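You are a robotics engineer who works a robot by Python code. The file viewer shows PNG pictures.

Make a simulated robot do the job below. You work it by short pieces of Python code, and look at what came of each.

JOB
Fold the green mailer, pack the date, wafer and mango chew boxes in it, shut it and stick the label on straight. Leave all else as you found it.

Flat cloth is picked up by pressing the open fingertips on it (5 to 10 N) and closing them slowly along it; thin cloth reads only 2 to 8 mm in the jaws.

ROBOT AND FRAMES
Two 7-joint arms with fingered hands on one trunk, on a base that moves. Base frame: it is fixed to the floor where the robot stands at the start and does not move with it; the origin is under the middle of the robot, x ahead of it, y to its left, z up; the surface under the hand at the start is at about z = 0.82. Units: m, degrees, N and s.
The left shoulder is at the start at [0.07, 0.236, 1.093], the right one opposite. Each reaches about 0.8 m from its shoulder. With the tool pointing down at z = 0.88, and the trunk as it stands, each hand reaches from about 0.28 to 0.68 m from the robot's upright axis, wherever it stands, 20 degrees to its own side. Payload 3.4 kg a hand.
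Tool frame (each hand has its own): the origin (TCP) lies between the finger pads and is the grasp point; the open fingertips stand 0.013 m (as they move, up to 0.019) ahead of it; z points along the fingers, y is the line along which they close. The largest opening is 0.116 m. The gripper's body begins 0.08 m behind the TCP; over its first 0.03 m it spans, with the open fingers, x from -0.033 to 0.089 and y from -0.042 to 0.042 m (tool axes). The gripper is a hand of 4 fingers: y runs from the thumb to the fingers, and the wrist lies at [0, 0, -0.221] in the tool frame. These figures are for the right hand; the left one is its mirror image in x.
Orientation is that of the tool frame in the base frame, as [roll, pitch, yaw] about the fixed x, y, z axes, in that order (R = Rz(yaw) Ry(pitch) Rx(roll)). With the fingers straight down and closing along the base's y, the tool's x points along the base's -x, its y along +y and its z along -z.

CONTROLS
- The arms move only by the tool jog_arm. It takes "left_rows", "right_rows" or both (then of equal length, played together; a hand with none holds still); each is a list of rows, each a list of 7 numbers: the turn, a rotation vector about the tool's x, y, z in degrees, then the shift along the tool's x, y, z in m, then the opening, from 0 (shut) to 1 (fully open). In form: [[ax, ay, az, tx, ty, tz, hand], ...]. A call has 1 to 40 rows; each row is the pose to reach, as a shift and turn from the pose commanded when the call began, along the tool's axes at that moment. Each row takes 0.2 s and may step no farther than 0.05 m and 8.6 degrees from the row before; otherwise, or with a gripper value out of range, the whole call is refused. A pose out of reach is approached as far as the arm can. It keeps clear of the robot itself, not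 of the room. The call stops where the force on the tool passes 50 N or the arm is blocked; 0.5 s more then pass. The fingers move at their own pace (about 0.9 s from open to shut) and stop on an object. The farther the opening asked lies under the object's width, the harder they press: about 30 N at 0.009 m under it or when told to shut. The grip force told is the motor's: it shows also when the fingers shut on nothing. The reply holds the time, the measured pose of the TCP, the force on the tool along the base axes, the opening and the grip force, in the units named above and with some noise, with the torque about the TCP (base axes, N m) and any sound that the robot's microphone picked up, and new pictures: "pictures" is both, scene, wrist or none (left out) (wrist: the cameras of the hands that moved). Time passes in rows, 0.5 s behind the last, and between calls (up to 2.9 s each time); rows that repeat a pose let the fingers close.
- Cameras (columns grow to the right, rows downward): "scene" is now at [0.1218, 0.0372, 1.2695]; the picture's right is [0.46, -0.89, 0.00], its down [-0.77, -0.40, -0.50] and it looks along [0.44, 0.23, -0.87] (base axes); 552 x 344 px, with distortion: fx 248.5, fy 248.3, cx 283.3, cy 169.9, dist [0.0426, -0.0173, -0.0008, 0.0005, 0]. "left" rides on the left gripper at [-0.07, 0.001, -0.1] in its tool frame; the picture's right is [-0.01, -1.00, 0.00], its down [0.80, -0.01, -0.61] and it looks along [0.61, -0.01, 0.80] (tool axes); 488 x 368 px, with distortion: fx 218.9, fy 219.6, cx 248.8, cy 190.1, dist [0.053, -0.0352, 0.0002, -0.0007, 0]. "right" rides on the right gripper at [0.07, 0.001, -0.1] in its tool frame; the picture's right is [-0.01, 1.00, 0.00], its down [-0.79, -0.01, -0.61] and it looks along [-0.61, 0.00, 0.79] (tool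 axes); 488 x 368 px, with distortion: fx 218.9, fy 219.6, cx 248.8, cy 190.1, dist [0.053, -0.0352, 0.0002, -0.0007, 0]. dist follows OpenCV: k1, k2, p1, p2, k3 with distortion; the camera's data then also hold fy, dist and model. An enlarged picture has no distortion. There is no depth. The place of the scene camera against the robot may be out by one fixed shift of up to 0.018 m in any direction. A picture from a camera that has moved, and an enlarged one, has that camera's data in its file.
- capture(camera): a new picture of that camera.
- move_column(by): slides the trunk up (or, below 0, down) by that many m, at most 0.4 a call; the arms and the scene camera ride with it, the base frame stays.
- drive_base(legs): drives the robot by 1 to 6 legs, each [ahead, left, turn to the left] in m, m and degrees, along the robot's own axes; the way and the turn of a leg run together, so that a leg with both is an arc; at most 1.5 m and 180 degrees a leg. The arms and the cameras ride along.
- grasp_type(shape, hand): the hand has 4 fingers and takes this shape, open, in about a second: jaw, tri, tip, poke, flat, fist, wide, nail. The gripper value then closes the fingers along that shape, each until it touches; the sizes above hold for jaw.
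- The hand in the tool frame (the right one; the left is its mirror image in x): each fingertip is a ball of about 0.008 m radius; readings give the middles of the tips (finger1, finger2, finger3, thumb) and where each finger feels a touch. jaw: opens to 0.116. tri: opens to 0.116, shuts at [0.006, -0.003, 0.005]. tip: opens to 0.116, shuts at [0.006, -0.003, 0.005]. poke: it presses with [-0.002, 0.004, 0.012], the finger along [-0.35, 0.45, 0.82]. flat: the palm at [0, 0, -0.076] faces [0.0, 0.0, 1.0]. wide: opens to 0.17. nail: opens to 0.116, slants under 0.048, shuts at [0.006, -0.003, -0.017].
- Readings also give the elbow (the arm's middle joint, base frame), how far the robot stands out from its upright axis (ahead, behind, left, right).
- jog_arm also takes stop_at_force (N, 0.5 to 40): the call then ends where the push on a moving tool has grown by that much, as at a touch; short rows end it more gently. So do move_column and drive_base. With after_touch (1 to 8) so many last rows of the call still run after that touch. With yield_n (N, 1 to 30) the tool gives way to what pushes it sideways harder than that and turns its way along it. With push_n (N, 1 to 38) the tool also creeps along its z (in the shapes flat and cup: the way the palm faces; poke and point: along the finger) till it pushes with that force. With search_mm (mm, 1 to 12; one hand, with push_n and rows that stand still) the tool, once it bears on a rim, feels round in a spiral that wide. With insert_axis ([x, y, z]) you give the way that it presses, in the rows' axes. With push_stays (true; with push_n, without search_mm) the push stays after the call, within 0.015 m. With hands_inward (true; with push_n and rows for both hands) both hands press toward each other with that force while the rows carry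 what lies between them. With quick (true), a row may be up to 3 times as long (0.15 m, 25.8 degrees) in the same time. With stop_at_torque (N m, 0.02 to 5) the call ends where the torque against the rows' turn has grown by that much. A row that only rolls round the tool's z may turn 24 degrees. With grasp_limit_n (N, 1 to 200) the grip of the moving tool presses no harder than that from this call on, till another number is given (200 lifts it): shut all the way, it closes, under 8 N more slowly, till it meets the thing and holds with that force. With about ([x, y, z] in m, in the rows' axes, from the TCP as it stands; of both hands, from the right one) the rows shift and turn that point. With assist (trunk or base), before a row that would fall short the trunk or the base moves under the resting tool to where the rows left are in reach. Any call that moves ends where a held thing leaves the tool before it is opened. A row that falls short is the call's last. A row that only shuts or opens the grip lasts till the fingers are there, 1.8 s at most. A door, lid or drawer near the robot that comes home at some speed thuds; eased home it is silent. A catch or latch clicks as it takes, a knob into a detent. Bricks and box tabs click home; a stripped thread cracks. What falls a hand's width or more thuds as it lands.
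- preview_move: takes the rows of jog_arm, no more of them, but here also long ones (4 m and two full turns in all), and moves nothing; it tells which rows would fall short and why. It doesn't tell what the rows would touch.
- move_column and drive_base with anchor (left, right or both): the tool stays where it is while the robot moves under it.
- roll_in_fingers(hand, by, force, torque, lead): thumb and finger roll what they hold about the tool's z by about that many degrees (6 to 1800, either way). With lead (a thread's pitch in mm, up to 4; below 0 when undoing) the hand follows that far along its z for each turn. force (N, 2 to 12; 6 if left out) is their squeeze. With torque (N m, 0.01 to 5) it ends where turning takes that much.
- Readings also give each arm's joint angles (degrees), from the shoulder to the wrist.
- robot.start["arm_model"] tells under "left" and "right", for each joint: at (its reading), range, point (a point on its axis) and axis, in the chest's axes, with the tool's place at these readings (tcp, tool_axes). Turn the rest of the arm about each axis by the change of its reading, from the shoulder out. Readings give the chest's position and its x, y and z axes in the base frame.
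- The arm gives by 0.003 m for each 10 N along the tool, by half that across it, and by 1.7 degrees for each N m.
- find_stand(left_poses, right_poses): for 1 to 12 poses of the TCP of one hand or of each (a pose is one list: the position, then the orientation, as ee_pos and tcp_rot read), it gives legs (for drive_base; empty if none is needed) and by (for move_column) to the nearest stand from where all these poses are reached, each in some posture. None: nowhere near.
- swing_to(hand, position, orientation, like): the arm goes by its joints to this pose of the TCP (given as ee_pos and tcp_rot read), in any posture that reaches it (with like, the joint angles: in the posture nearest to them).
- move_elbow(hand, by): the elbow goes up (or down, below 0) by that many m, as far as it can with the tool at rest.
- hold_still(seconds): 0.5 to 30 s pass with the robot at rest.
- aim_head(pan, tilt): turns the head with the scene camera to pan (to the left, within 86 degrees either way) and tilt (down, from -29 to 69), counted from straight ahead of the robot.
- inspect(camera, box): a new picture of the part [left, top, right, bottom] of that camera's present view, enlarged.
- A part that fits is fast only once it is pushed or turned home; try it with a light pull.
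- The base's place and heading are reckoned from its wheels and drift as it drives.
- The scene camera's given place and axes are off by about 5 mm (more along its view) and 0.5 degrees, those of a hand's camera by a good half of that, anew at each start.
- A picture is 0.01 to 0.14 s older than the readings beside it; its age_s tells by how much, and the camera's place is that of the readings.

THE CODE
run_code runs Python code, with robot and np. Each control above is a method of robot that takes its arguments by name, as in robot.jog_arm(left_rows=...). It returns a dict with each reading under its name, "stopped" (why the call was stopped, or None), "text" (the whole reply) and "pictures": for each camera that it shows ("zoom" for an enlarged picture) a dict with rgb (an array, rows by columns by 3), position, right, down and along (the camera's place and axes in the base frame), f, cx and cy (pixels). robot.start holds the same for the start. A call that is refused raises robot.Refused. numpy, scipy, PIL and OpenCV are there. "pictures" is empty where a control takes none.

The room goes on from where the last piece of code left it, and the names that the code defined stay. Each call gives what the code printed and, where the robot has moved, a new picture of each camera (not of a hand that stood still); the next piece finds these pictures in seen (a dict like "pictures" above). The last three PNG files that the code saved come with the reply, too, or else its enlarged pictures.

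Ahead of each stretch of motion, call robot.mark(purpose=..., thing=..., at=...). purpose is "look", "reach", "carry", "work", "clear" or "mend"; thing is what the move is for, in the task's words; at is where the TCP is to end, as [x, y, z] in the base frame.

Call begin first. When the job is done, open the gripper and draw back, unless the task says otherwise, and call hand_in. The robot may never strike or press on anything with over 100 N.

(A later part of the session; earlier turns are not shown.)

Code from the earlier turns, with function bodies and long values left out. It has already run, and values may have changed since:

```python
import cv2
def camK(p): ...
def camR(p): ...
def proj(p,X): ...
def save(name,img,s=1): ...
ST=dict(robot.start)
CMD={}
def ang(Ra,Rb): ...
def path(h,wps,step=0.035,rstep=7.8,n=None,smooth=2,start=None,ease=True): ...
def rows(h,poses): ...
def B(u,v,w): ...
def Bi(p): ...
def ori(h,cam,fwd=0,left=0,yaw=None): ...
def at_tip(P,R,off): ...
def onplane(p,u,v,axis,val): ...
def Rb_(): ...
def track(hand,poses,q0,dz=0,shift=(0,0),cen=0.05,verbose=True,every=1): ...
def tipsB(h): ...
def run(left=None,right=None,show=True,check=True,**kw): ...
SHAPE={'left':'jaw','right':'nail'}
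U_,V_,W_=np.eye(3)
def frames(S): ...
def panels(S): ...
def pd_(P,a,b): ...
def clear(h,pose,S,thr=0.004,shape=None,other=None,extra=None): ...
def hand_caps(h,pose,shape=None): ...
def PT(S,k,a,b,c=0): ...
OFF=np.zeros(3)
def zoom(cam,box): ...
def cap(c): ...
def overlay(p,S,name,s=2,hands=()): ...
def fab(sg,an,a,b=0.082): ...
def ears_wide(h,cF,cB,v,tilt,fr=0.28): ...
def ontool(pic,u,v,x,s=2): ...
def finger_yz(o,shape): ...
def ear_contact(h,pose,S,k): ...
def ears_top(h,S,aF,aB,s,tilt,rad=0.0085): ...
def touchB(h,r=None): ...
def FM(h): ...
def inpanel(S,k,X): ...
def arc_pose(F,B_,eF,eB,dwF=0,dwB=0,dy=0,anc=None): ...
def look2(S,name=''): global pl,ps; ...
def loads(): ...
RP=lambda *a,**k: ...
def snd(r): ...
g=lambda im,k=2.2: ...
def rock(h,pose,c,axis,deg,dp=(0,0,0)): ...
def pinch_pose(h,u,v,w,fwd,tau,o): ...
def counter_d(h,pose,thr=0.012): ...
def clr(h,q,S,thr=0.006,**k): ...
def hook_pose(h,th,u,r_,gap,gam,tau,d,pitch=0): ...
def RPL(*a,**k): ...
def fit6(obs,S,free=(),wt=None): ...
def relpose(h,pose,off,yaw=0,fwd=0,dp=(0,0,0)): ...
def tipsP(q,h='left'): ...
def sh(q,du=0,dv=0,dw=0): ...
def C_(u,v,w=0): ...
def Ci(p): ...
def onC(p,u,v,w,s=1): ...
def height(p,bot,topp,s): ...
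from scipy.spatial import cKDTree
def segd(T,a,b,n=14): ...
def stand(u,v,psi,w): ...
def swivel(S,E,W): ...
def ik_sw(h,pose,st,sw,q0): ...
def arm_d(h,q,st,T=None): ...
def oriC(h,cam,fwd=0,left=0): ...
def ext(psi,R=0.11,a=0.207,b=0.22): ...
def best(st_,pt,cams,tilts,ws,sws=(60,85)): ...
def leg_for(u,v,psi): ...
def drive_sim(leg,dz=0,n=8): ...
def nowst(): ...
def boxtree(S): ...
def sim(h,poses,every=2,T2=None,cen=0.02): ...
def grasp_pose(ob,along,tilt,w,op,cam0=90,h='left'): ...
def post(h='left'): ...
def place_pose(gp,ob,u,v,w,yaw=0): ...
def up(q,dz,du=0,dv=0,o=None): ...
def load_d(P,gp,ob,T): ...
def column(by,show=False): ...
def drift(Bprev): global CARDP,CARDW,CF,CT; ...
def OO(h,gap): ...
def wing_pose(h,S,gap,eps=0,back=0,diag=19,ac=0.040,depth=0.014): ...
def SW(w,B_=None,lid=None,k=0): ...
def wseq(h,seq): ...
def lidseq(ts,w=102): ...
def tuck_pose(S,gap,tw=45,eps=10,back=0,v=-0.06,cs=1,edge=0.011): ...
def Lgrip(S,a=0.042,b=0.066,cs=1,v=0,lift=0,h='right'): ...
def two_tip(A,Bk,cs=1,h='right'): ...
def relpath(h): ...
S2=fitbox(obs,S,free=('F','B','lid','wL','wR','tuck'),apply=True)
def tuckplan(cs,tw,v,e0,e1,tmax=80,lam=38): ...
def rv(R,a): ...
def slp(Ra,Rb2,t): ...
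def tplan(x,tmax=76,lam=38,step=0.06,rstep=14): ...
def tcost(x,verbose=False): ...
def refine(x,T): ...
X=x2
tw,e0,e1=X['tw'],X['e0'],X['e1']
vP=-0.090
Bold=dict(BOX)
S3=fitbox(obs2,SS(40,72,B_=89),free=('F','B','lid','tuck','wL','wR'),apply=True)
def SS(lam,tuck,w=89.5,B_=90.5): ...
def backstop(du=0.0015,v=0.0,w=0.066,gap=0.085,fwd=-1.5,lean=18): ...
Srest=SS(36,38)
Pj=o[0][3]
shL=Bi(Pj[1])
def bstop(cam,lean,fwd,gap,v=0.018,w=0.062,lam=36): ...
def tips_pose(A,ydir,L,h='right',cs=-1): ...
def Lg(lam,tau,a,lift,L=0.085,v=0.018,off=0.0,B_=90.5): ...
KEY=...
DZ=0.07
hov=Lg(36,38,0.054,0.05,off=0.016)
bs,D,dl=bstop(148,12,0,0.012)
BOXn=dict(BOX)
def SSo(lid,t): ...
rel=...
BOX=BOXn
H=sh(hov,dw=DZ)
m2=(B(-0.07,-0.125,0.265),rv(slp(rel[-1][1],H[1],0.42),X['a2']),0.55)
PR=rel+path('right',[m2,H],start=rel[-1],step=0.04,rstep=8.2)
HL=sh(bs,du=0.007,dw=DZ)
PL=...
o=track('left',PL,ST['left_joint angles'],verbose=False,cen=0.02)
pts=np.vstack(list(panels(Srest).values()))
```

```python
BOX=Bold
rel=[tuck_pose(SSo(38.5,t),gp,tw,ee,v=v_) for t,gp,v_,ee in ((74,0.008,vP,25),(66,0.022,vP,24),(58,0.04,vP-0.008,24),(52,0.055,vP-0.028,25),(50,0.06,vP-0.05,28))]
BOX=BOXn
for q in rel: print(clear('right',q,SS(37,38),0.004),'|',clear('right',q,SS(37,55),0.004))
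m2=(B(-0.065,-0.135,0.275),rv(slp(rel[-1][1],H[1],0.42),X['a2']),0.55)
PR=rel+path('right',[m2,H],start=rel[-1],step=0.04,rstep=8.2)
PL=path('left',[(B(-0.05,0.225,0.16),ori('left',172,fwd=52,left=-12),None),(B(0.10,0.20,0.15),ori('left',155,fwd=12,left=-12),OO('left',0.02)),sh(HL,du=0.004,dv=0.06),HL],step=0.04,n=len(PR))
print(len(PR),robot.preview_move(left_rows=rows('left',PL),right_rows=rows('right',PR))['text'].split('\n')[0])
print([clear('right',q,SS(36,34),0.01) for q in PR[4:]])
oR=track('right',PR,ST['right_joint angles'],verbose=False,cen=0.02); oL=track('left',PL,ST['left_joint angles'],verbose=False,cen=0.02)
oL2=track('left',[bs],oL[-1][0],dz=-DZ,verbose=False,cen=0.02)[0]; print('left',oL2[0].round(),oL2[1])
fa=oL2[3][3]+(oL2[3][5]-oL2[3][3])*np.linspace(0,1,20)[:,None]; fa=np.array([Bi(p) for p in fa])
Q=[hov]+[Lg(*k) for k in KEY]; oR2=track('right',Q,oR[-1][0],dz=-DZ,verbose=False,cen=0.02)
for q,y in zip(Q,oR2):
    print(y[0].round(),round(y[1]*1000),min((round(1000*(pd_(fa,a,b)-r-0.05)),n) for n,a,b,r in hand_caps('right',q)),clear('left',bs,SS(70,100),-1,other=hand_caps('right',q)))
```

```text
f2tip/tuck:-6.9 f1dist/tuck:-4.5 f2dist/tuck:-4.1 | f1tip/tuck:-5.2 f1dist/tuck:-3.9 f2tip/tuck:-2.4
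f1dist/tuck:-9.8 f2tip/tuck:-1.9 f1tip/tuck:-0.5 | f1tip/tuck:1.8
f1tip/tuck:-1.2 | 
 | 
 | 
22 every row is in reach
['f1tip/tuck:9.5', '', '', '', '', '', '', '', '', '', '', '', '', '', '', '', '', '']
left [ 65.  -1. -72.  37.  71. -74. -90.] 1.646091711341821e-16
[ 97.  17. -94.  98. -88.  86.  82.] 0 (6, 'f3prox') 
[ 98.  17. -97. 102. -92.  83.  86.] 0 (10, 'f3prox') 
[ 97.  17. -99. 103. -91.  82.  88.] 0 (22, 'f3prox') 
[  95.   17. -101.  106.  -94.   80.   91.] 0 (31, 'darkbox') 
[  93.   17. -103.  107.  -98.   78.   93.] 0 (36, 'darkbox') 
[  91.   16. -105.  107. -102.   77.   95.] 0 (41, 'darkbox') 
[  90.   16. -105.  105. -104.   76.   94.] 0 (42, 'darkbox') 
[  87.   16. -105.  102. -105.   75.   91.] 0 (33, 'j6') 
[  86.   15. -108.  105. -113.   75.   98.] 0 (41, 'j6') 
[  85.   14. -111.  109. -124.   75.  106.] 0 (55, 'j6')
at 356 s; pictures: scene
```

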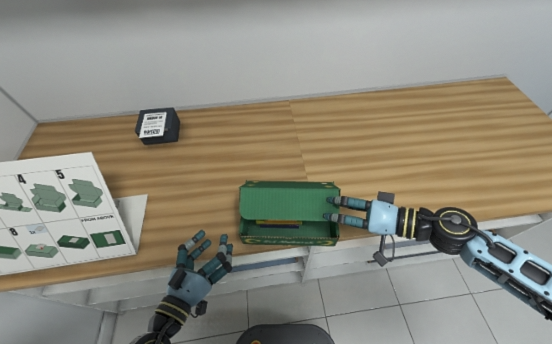

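```python
VP=0.008
bs,D,dl=bstop(145,20,0,0.012); print(D,dl,clear('left',bs,Srest,0.008))
hov=Lg(36,38,0.054,0.05,off=0.016,v=VP); H=sh(hov,dw=DZ); HL=sh(bs,du=0.007,dw=DZ)
m2=(B(-0.065,-0.135,0.275),rv(slp(rel[-1][1],H[1],0.42),X['a2']),0.55)
PR=rel+path('right',[m2,H],start=rel[-1],step=0.04,rstep=8.2)
PL=path('left',[(B(-0.05,0.225,0.16),ori('left',170,fwd=52,left=-16),None),(B(0.10,0.20,0.15),ori('left',152,fwd=12,left=-20),OO('left',0.02)),sh(HL,du=0.003,dv=0.06),HL],step=0.04,n=len(PR))
print(robot.preview_move(left_rows=rows('left',PL),right_rows=rows('right',PR))['text'].split('\n')[0])
oL=track('left',PL,ST['left_joint angles'],verbose=False,cen=0.02); print(oL[-1][0].round())
fa=np.array([Bi(p) for p in oL[-1][3][3]+(oL[-1][3][5]-oL[-1][3][3])*np.linspace(0,1,20)[:,None]])
print(min((round(1000*(pd_(fa,a,b)-r-0.05)),n) for n,a,b,r in hand_caps('right',H)))
print([clear('left',q,Srest,0.012) for q in PL]); sim('left',PL,4)
```

```text
0.5871421719809641 (np.float64(0.0050905916085705865), 'cam') f1dist/B:1.0 f1dist/lid:1.0 cam/lid:5.1 f1prox/lid:7.1 f1tip/B:7.9
every row is in reach
[ 64.   2. -71.  36.  79. -69. -99.]
(42, 'f3prox')
['', '', '', '', '', '', '', '', '', '', '', '', '', '', '', '', '', '', '', '', '', '']
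0 [-0.051  0.185  0.133] [-14, 60, -61, 117, -88, -50, 47] e 0 sw 77 card [380, 278, 268, 197] 
4 [0.01  0.214 0.156] [-3, 71, -55, 131, -33, -43, 11] e 0 sw 85 card [369, 256, 246, 158] 
8 [0.077 0.199 0.156] [26, 67, -61, 121, 28, -40, -36] e 0 sw 83 card [322, 194, 184, 149] 
12 [0.145 0.174 0.151] [48, 50, -66, 93, 70, -55, -78] e 0 sw 77 card [251, 141, 139, 139] 
16 [0.17  0.094 0.142] [58, 26, -69, 63, 78, -68, -93] e 0 sw 69 card [211, 175, 211, 211] 
20 [ 0.161 -0.007  0.137] [64, 3, -71, 37, 79, -70, -99] e 0 sw 65 card [260, 256, 311, 311] 
21 [ 0.159 -0.015  0.137] [64, 2, -71, 36, 79, -69, -99] e 0 sw 65 card [265, 263, 319, 319]
at 356 s; pictures: scene
```

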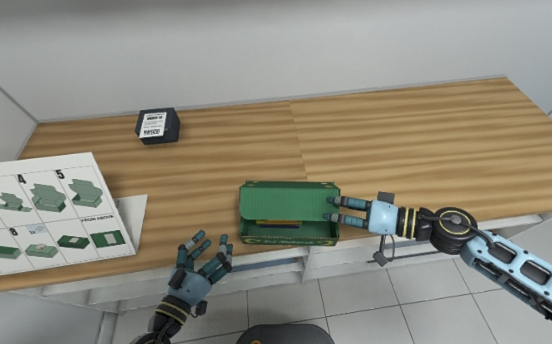

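```python
robot.mark(purpose='reach',thing="green mailer's tuck flap (right) and back wall (left)",at=hov[0].tolist())
r=run(PL,PR); snd(r)
ps=cap('scene'); pr=cap('right'); pl=cap('left'); overlay(ps,Srest,'s.png'); overlay(pr,Srest,'r.png'); overlay(pl,Srest,'l.png')
```

```text
t=361.5 stopped=None
 left: p=[0.4827, 0.0342, 0.9567] rpy=[163.5, -11.3, -26.6] F=[-0.3, 0.3, 0.2] M=[0.01, 0.01, -0.01] open=0.0119 grip=0.1 q=[63.1, 2.0, -69.2, 37.8, 76.2, -70.0, -97.9] elb=[0.1911, 0.213, 1.2359]
 right: p=[0.3392, 0.0041, 1.1452] rpy=[-175.0, 0.0, -83.2] F=[-0.2, -0.2, 0.4] M=[-0.02, 0.02, 0.01] open=0.0686 grip=0.0 q=[79.1, 18.2, -75.4, 101.1, -103.5, 102.0, 81.3] elb=[0.2824, -0.294, 1.3065]
 left joints allow a turn about the tool's z of: [70.0, -270.0]
 right joints allow a turn about the tool's z of: [90.0, -250.0]
  err left [ 0.8 -1.5  0.2] 0.2
  err right [ 0.5 -1.7 -1.9] 0.3
SOUND: []
at 362 s; pictures: scene, right, left, s.png, r.png, l.png
```

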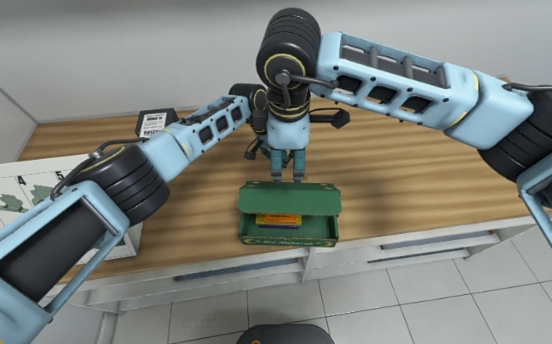

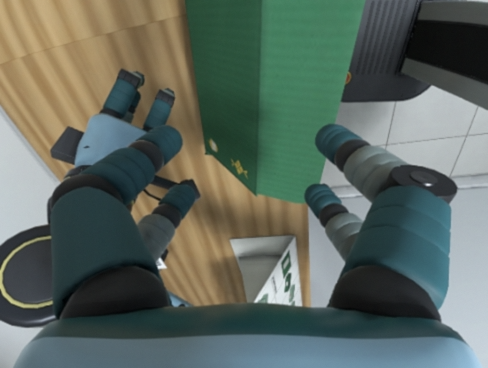

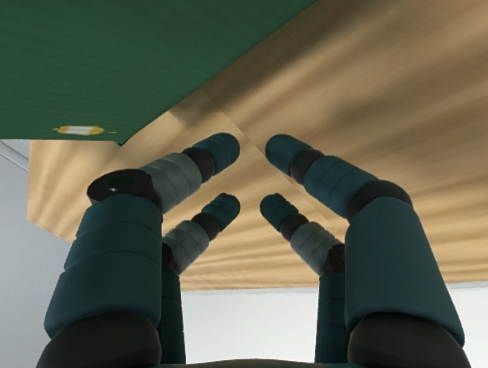

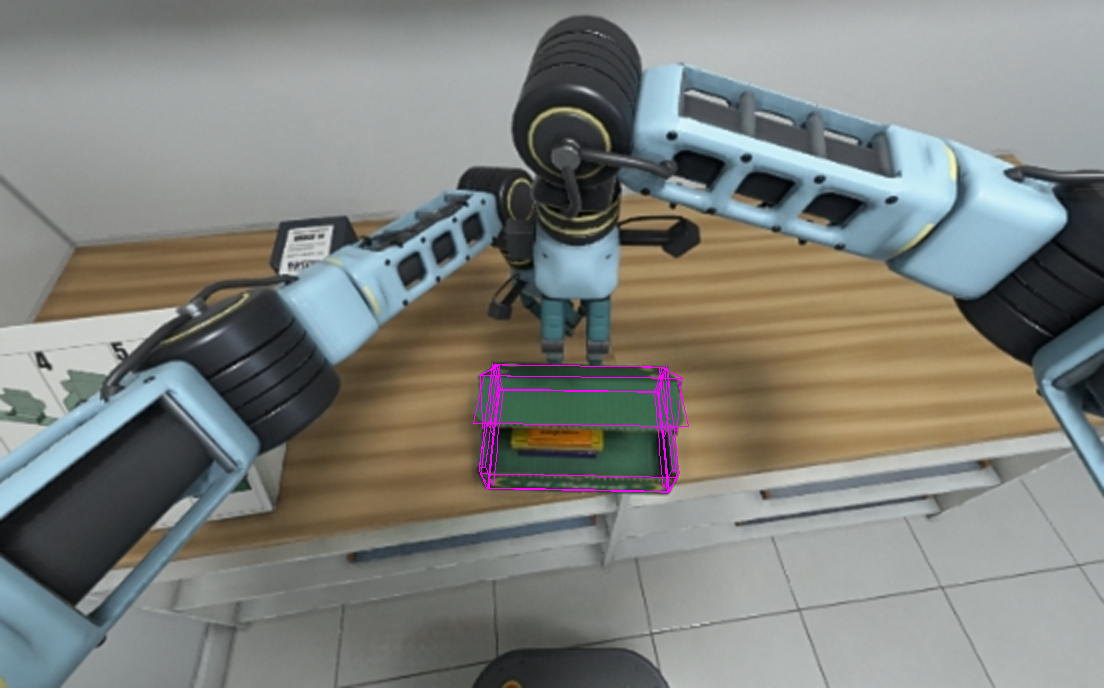

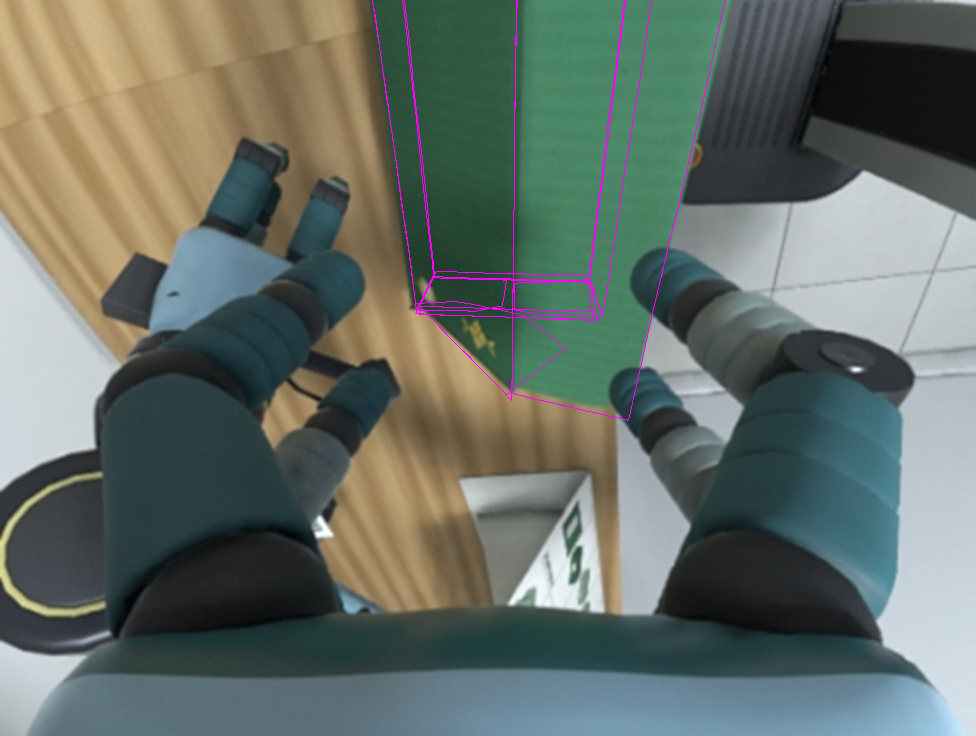

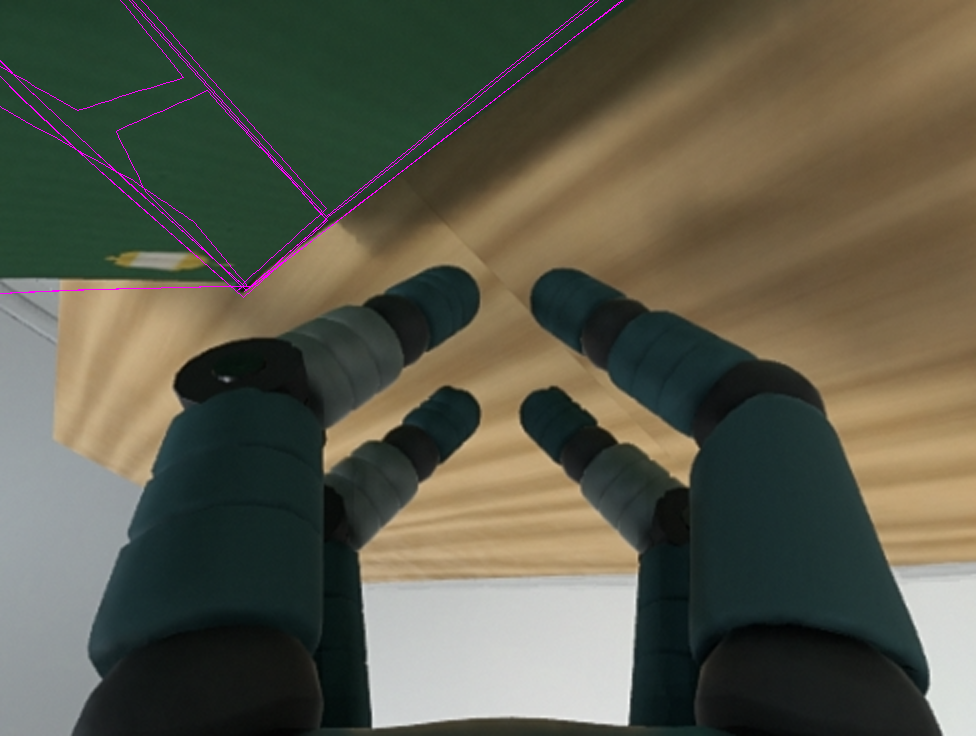

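```python
r=column(-DZ); snd(r)
print(FM('left'),FM('right'),r.get('left_touch'),r.get('right_touch'))
ps=cap('scene'); pr=cap('right'); pl=cap('left'); overlay(ps,Srest,'s.png'); overlay(pr,Srest,'r.png'); overlay(pl,Srest,'l.png')
print(tipsB('right').round(4),tipsB('left').round(4))
def kinterp(K,n):
    K=np.array(K,float); Pq=[Lg(*k,v=VP) for k in K]; s=np.r_[0,np.cumsum([np.linalg.norm(b[0]-a[0]) for a,b in zip(Pq,Pq[1:])])]
    return [tuple(np.interp(x,s,K[:,i]) for i in range(4)) for x in np.linspace(0,s[-1],n+1)[1:]]
Q=[Lg(*KEY[0],v=VP)]+[Lg(*k,v=VP) for k in kinterp(KEY,16)]
print(robot.preview_move(left_rows=rows('left',[bs]*len(Q)),right_rows=rows('right',Q))['text'].split('\n')[0])
```

```text
column None [('left', [0.2, -1.3, 0.7]), ('right', [-0.3, -1.4, -1.2])]
SOUND: []
(array([-0.5, -0.7, -0.6]), array([-0.02, -0.01,  0.01])) (array([1.2, 0.4, 0.2]), array([-0.01,  0.  , -0.01])) None None
[[-0.0593 -0.0118  0.2481]
 [-0.0584  0.0253  0.2472]
 [ 0.0244  0.0257  0.2539]
 [ 0.0247 -0.0129  0.254 ]] [[ 0.1056  0.0177  0.0617]
 [ 0.1355 -0.0035  0.0711]
 [ 0.1528  0.0179  0.0628]
 [ 0.1223  0.0379  0.0544]]
every row is in reach
at 363 s; pictures: scene, right, left, s.png, r.png, l.png
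```

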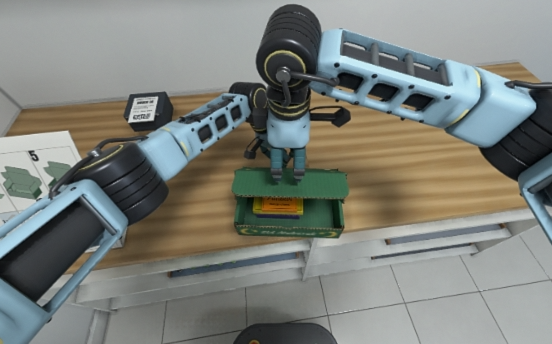

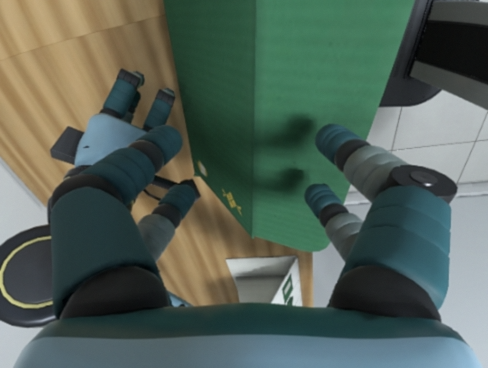

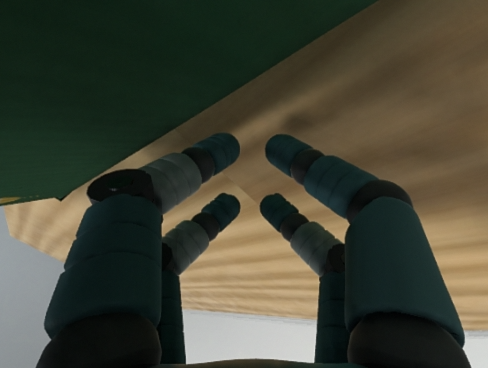

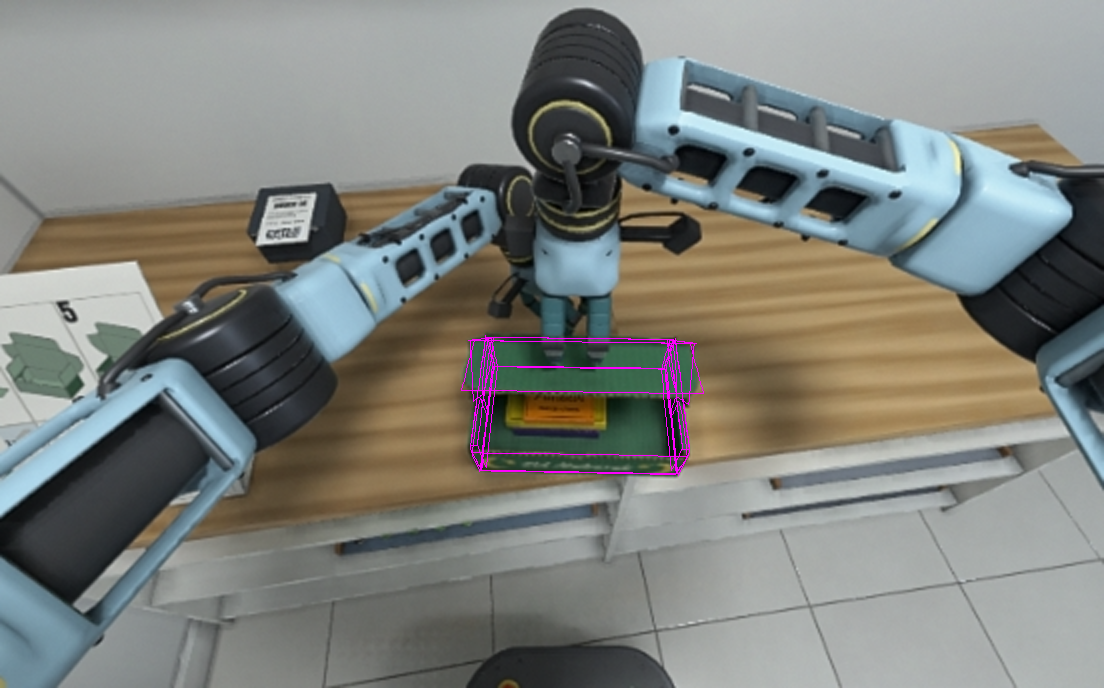

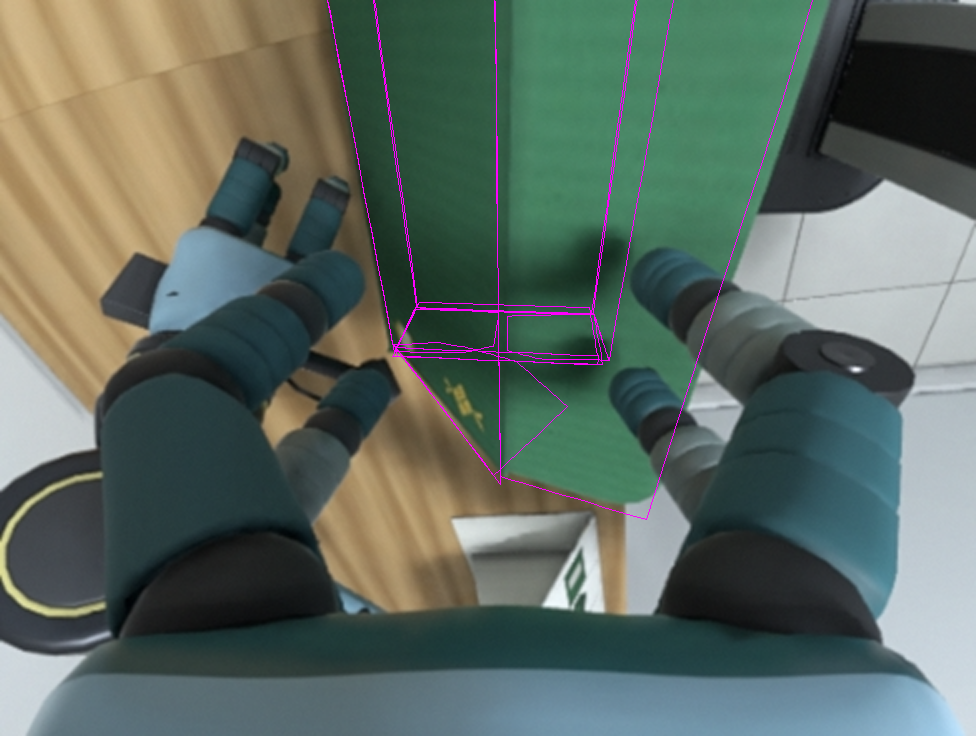

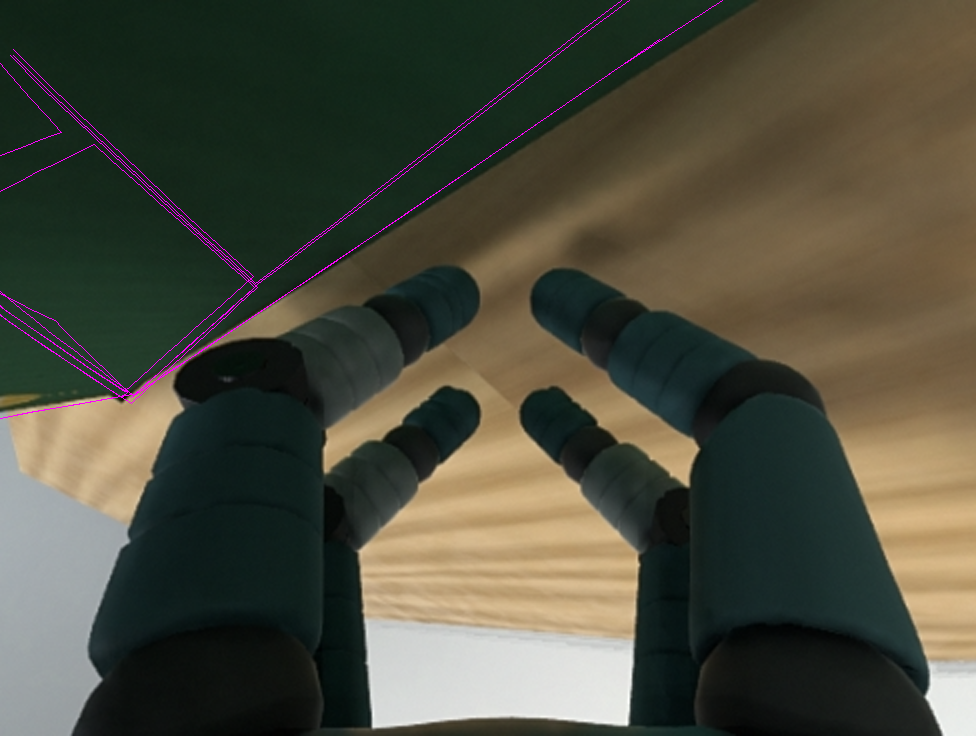

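```python
KEY[0]=(37,38,0.054,0.040)
K1=kinterp(KEY[:5],9)
Q=[Lg(*KEY[0],v=VP,off=0.008),Lg(*KEY[0],v=VP)]+[Lg(*k,v=VP) for k in K1]
bs1=sh(bs,du=0.0005)
PL=path('left',[bs1],n=3)
robot.mark(purpose='work',thing="tuck the green mailer's flap in and shut the lid",at=Lg(*KEY[-1],v=VP)[0].tolist())
r=run(PL,Q); snd(r)
for h in ('left','right'): print(h,FM(h),[None if t is None else t.round(3).tolist() for t in touchB(h)])
Sx=SS(54,74)
ps=cap('scene'); pr=cap('right'); pl=cap('left'); overlay(ps,Sx,'s.png'); overlay(pr,Sx,'r.png'); overlay(pl,Sx,'l.png')
```

```text
t=365.8 stopped=None
 left: p=[0.4761, 0.0329, 0.887] rpy=[163.5, -11.3, -26.6] F=[1.5, 0.6, 0.8] M=[0.0, 0.03, 0.03] open=0.0121 grip=0.0 q=[62.6, 4.4, -70.5, 42.8, 76.7, -70.1, -95.1] elb=[0.1894, 0.2203, 1.1578]
 right: p=[0.3021, -0.0003, 0.982] rpy=[-171.1, 0.0, -83.3] F=[-3.4, -0.3, 2.7] M=[-0.03, 0.14, 0.02] open=0.0699 grip=0.0 q=[70.9, 21.0, -85.8, 109.9, -116.7, 93.3, 89.1] elb=[0.2698, -0.3068, 1.1924]
 left_touch: [[-0.0266, 0.0296, -0.0094], None, None, None]
 right_touch: [[0.0193, 0.0421, 0.011], [-0.0193, 0.042, 0.0109], None, None]
 left joints allow a turn about the tool's z of: [70.0, -270.0]
 right joints allow a turn about the tool's z of: [100.0, -260.0]
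  err left [ 0.7 -2.   0.5] 0.2
  err right [-1.  -1.8 -0.5] 0.3
SOUND: []
left (array([1.6, 0.4, 0.8]), array([0.  , 0.03, 0.03])) [[0.084, 0.013, 0.079], None, None, None]
right (array([-3.4,  0.1,  2.7]), array([-0.01,  0.14,  0.02])) [[-0.094, -0.013, 0.145], [-0.094, 0.026, 0.145], None, None]
at 366 s; pictures: scene, right, left, s.png, r.png, l.png
```

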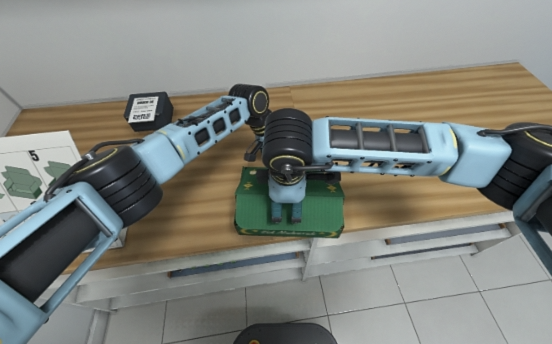

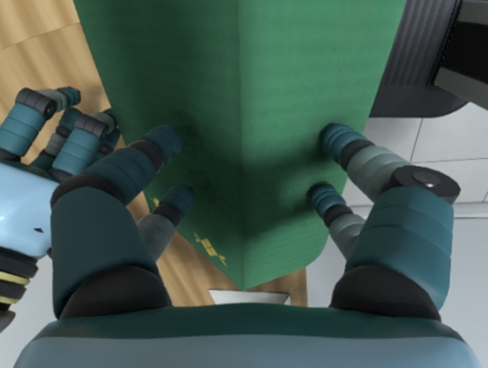

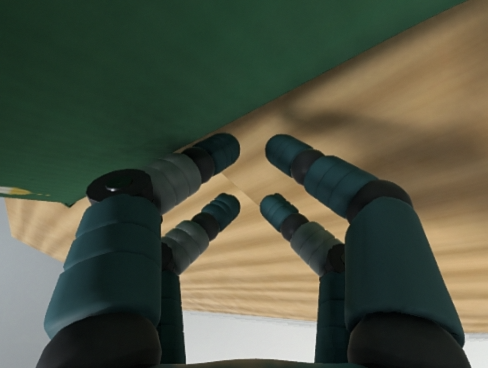

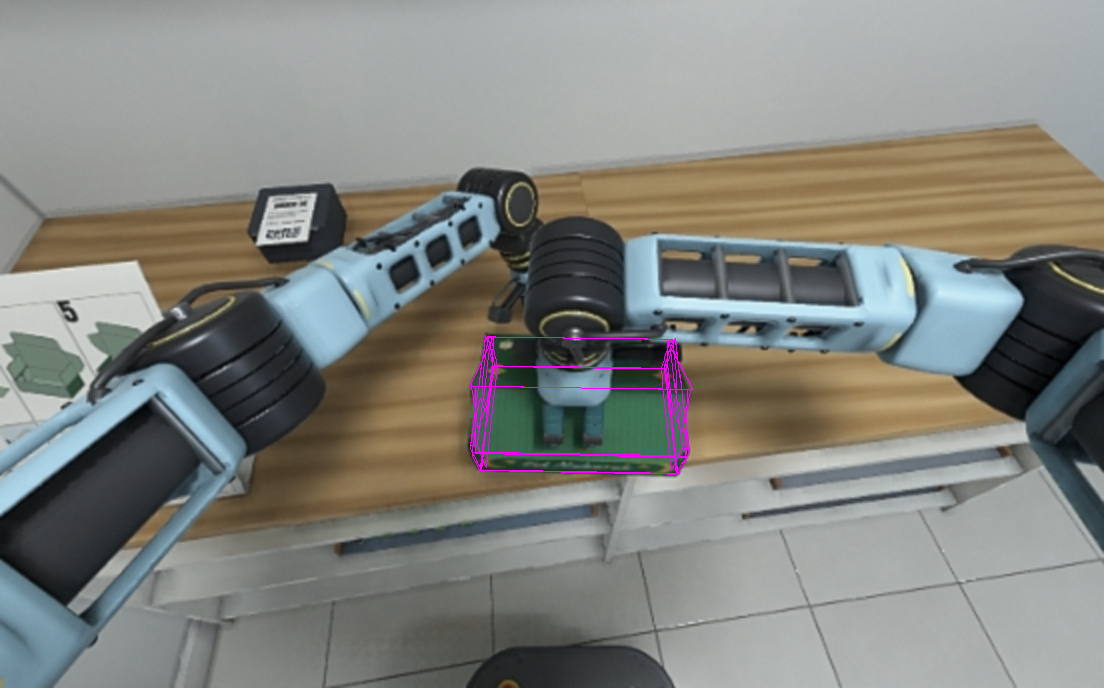

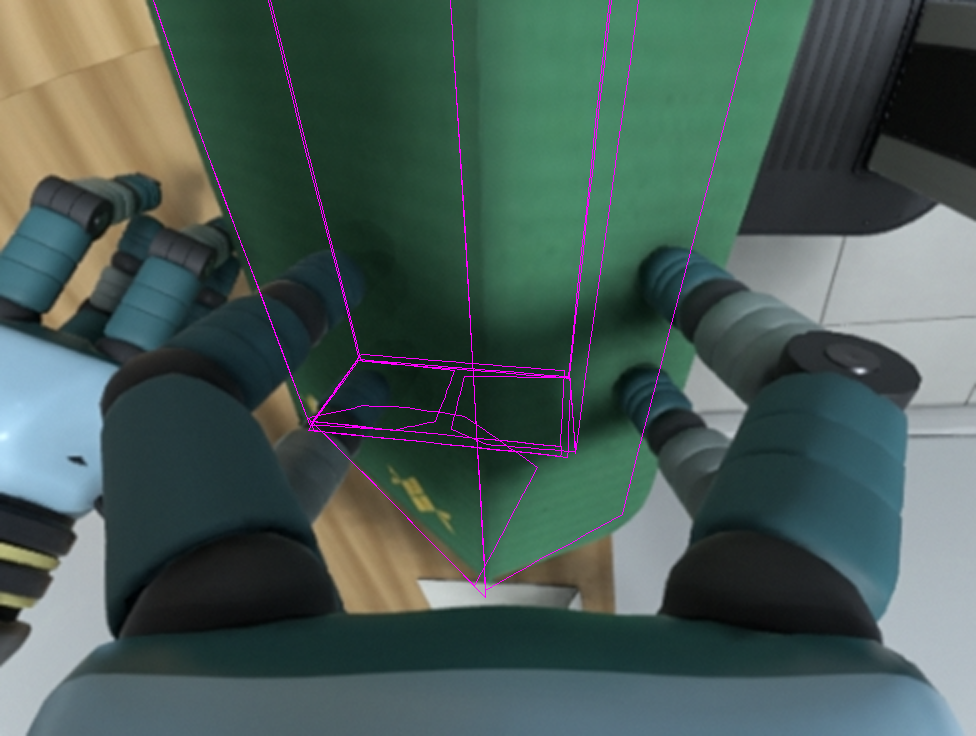

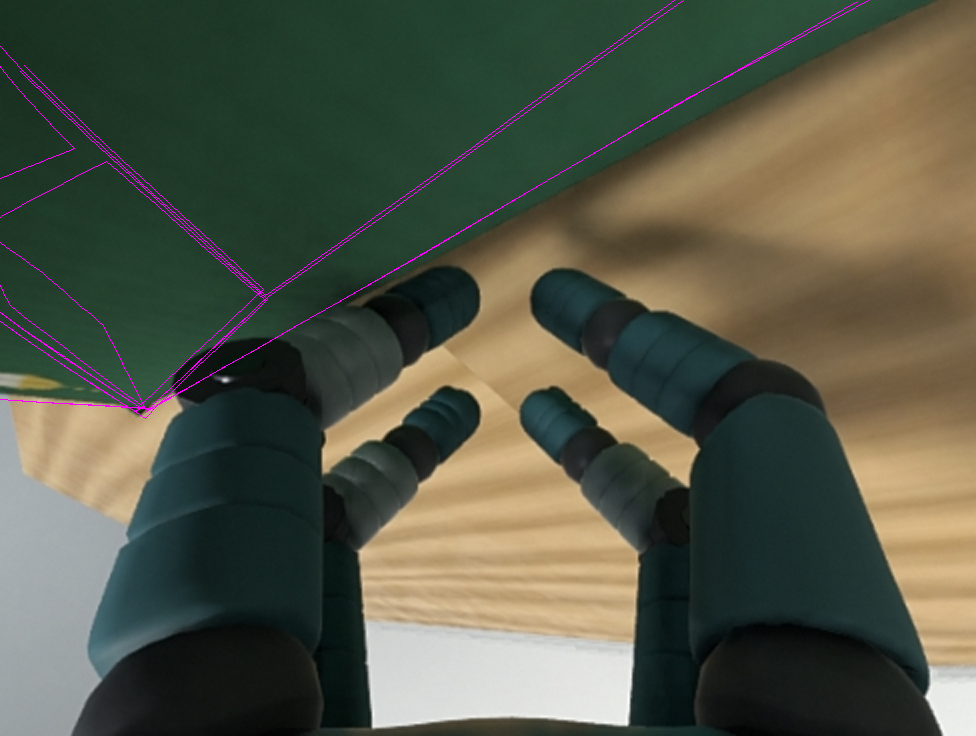

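```python
zs=zoom('scene',[222,155,358,245]); save('zs.png',g(zs['rgb']),2)
def ray(p,x,y,s=2):
    a=np.array(onplane(p,(x+0.5)/s-0.5,(y+0.5)/s-0.5,0.82)) if False else None
print(OFF)
save('r.png',g(pr['rgb']),2)
```

```text
[0. 0. 0.]
at 366 s; pictures: zs.png, r.png
```

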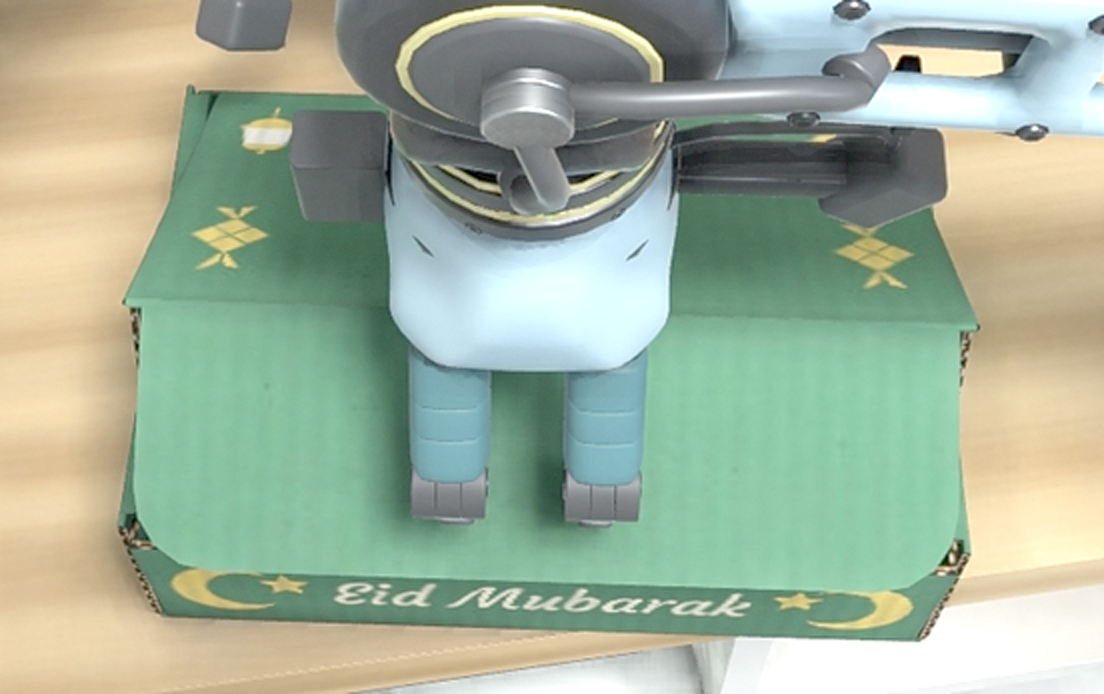

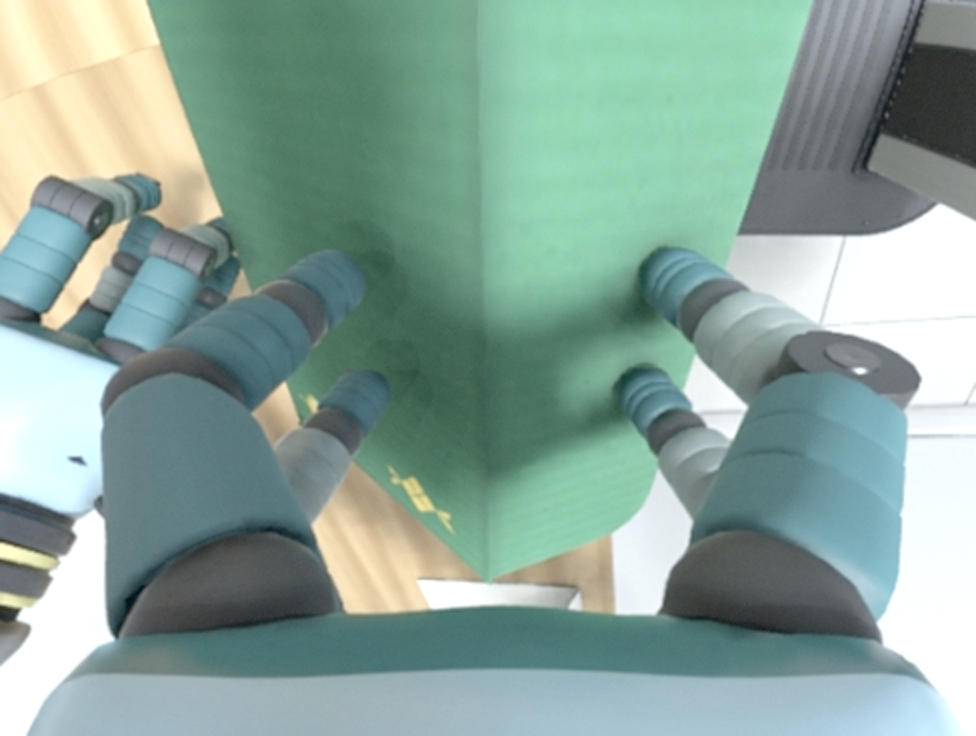

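```python
def ray(p,u,v):
    K,d=camK(p); n=cv2.undistortPoints(np.array([[[u,v]]],float),K,d)[0,0]
    w=camR(p)@np.array([n[0],n[1],1.0]); return np.array(p['position'],float),w/np.linalg.norm(w)
o_,w_=ray(pr,100,50); print(proj(pr,o_+0.2*w_))
def plane2(p,pts,s=2):
    """(u,w) line of sight of an edge that runs along v"""
    out=[]
    for x,y in pts:
        o,w=ray(p,(x+0.5)/s-0.5,(y+0.5)/s-0.5); o=Bi(o); w=Rb_().T@w; out.append((o[[0,2]],w[[0,2]]/np.linalg.norm(w[[0,2]])))
    return out
def cross2(a,b):
    (o1,d1),(o2,d2)=a,b; t=np.linalg.solve(np.c_[d1,-d2],o2-o1); return o1+t[0]*d1
cr=[cross2(a,plane2(zs,[(545,314)])[0]) for a in plane2(pr,[(478,20),(484,280),(488,540)])]
ed=[cross2(a,plane2(zs,[(545,578)])[0]) for a in plane2(pr,[(806,20),(742,228),(688,375)])]
hg=[cross2(a,plane2(pl,[(700,112)])[0]) for a in plane2(pr,[(152,20),(215,195),(290,385)])]
print('crease',np.round(cr,4),'edge',np.round(ed,4),'hinge',np.round(hg,4))
c=cr[1]; e=ed[1]; hgm=np.array([0.0815,0.0785])
lam=np.degrees(np.arctan2(-(c-hgm)[0],(c-hgm)[1])); tt=np.degrees(np.arctan2(-(e-c)[0],(e-c)[1])); print(np.linalg.norm(c-hgm),lam,np.linalg.norm(e-c),tt-lam)
print(tipsB('right').round(4))
for nm,pt in (('FLbot',(163,613)),('FRbot',(920,639))): print(nm,onplane(zs,pt[0]/2,pt[1]/2,2,0.0).round(4))
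for nm,pt in (('sideL front',(120,528)),('sideR front',(969,556)),('sideL back',(191,88))): print(nm,onplane(zs,pt[0]/2,pt[1]/2,2,0.079).round(4))
```

```text
[[100.0572  49.9984]]
crease [[-0.0536  0.1706]
 [-0.0528  0.1691]
 [-0.0499  0.1638]] edge [[-0.1165  0.1359]
 [-0.1167  0.1364]
 [-0.1158  0.1339]] hinge [[0.082  0.0808]
 [0.0817 0.0819]
 [0.0821 0.0803]]
0.16202480833738925 55.99068739136022 0.07183113104921193 61.13760915137615
[[-0.0978 -0.0127  0.1499]
 [-0.0972  0.0257  0.1513]
 [-0.0122  0.0253  0.1628]
 [-0.0119 -0.0133  0.163 ]]
FLbot [-0.0797  0.1308  0.    ]
FRbot [-0.0843 -0.1284  0.    ]
sideL front [-0.0812  0.1321  0.079 ]
sideR front [-0.0857 -0.1294  0.079 ]
sideL back [0.0856 0.1285 0.079 ]
at 366 s; pictures: none, as the robot has not moved
```

```python
KEY2=[(54,74,0.049,0.006),(54.5,90,0.047,0.004),(55.5,102,0.0455,0.003),(56.5,112,0.044,0.002)]
K2=kinterp(KEY2,6)
Q=[Lg(*k,v=VP) for k in K2]
r=run(right=Q); snd(r)
for h in ('left','right'): print(h,FM(h),[None if t is None else t.round(3).tolist() for t in touchB(h)])
Sx=SS(57,104,B_=89.2)
ps=cap('scene'); pr=cap('right'); overlay(pr,Sx,'r.png'); zs=zoom('scene',[222,155,358,245]); save('zs.png',g(zs['rgb']),2); overlay(zs,Sx,'zs2.png'); print(tipsB('right').round(4))
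```

```text
t=367.6 stopped=None
 left: p=[0.4762, 0.0331, 0.8873] rpy=[163.4, -11.3, -26.5] F=[3.4, 1.6, -0.2] M=[-0.04, 0.06, -0.01] open=0.012 grip=0.1 q=[62.7, 4.3, -70.5, 42.6, 76.7, -70.2, -95.2] elb=[0.1894, 0.2203, 1.1578]
 right: p=[0.3254, 0.0032, 0.9547] rpy=[-172.9, -0.1, -83.0] F=[-4.6, -1.2, 3.1] M=[0.0, 0.14, 0.0] open=0.0688 grip=0.1 q=[69.5, 20.0, -86.7, 102.5, -116.9, 89.6, 83.5] elb=[0.2667, -0.3069, 1.1847]
 left_touch: [[-0.0266, 0.0281, -0.0094], None, None, None]
 right_touch: [[0.0186, 0.0359, 0.0068], [-0.0185, 0.0357, 0.0079], None, None]
 right joints allow a turn about the tool's z of: [120.0, -260.0]
  err right [-0.1 -1.  -2.5] 0.5
SOUND: []
left (array([ 3.6,  1.2, -0.2]), array([-0.03,  0.06, -0.01])) [[0.085, 0.014, 0.079], None, None, None]
right (array([-4.7, -0.6,  3.1]), array([0.02, 0.14, 0.  ])) [[-0.066, -0.012, 0.124], [-0.065, 0.025, 0.122], None, None]
[[-0.0718 -0.0118  0.1256]
 [-0.0717  0.0263  0.1243]
 [ 0.0113  0.0262  0.1342]
 [ 0.0118 -0.0124  0.1344]]
at 368 s; pictures: scene, right, r.png, zs.png, zs2.png
```

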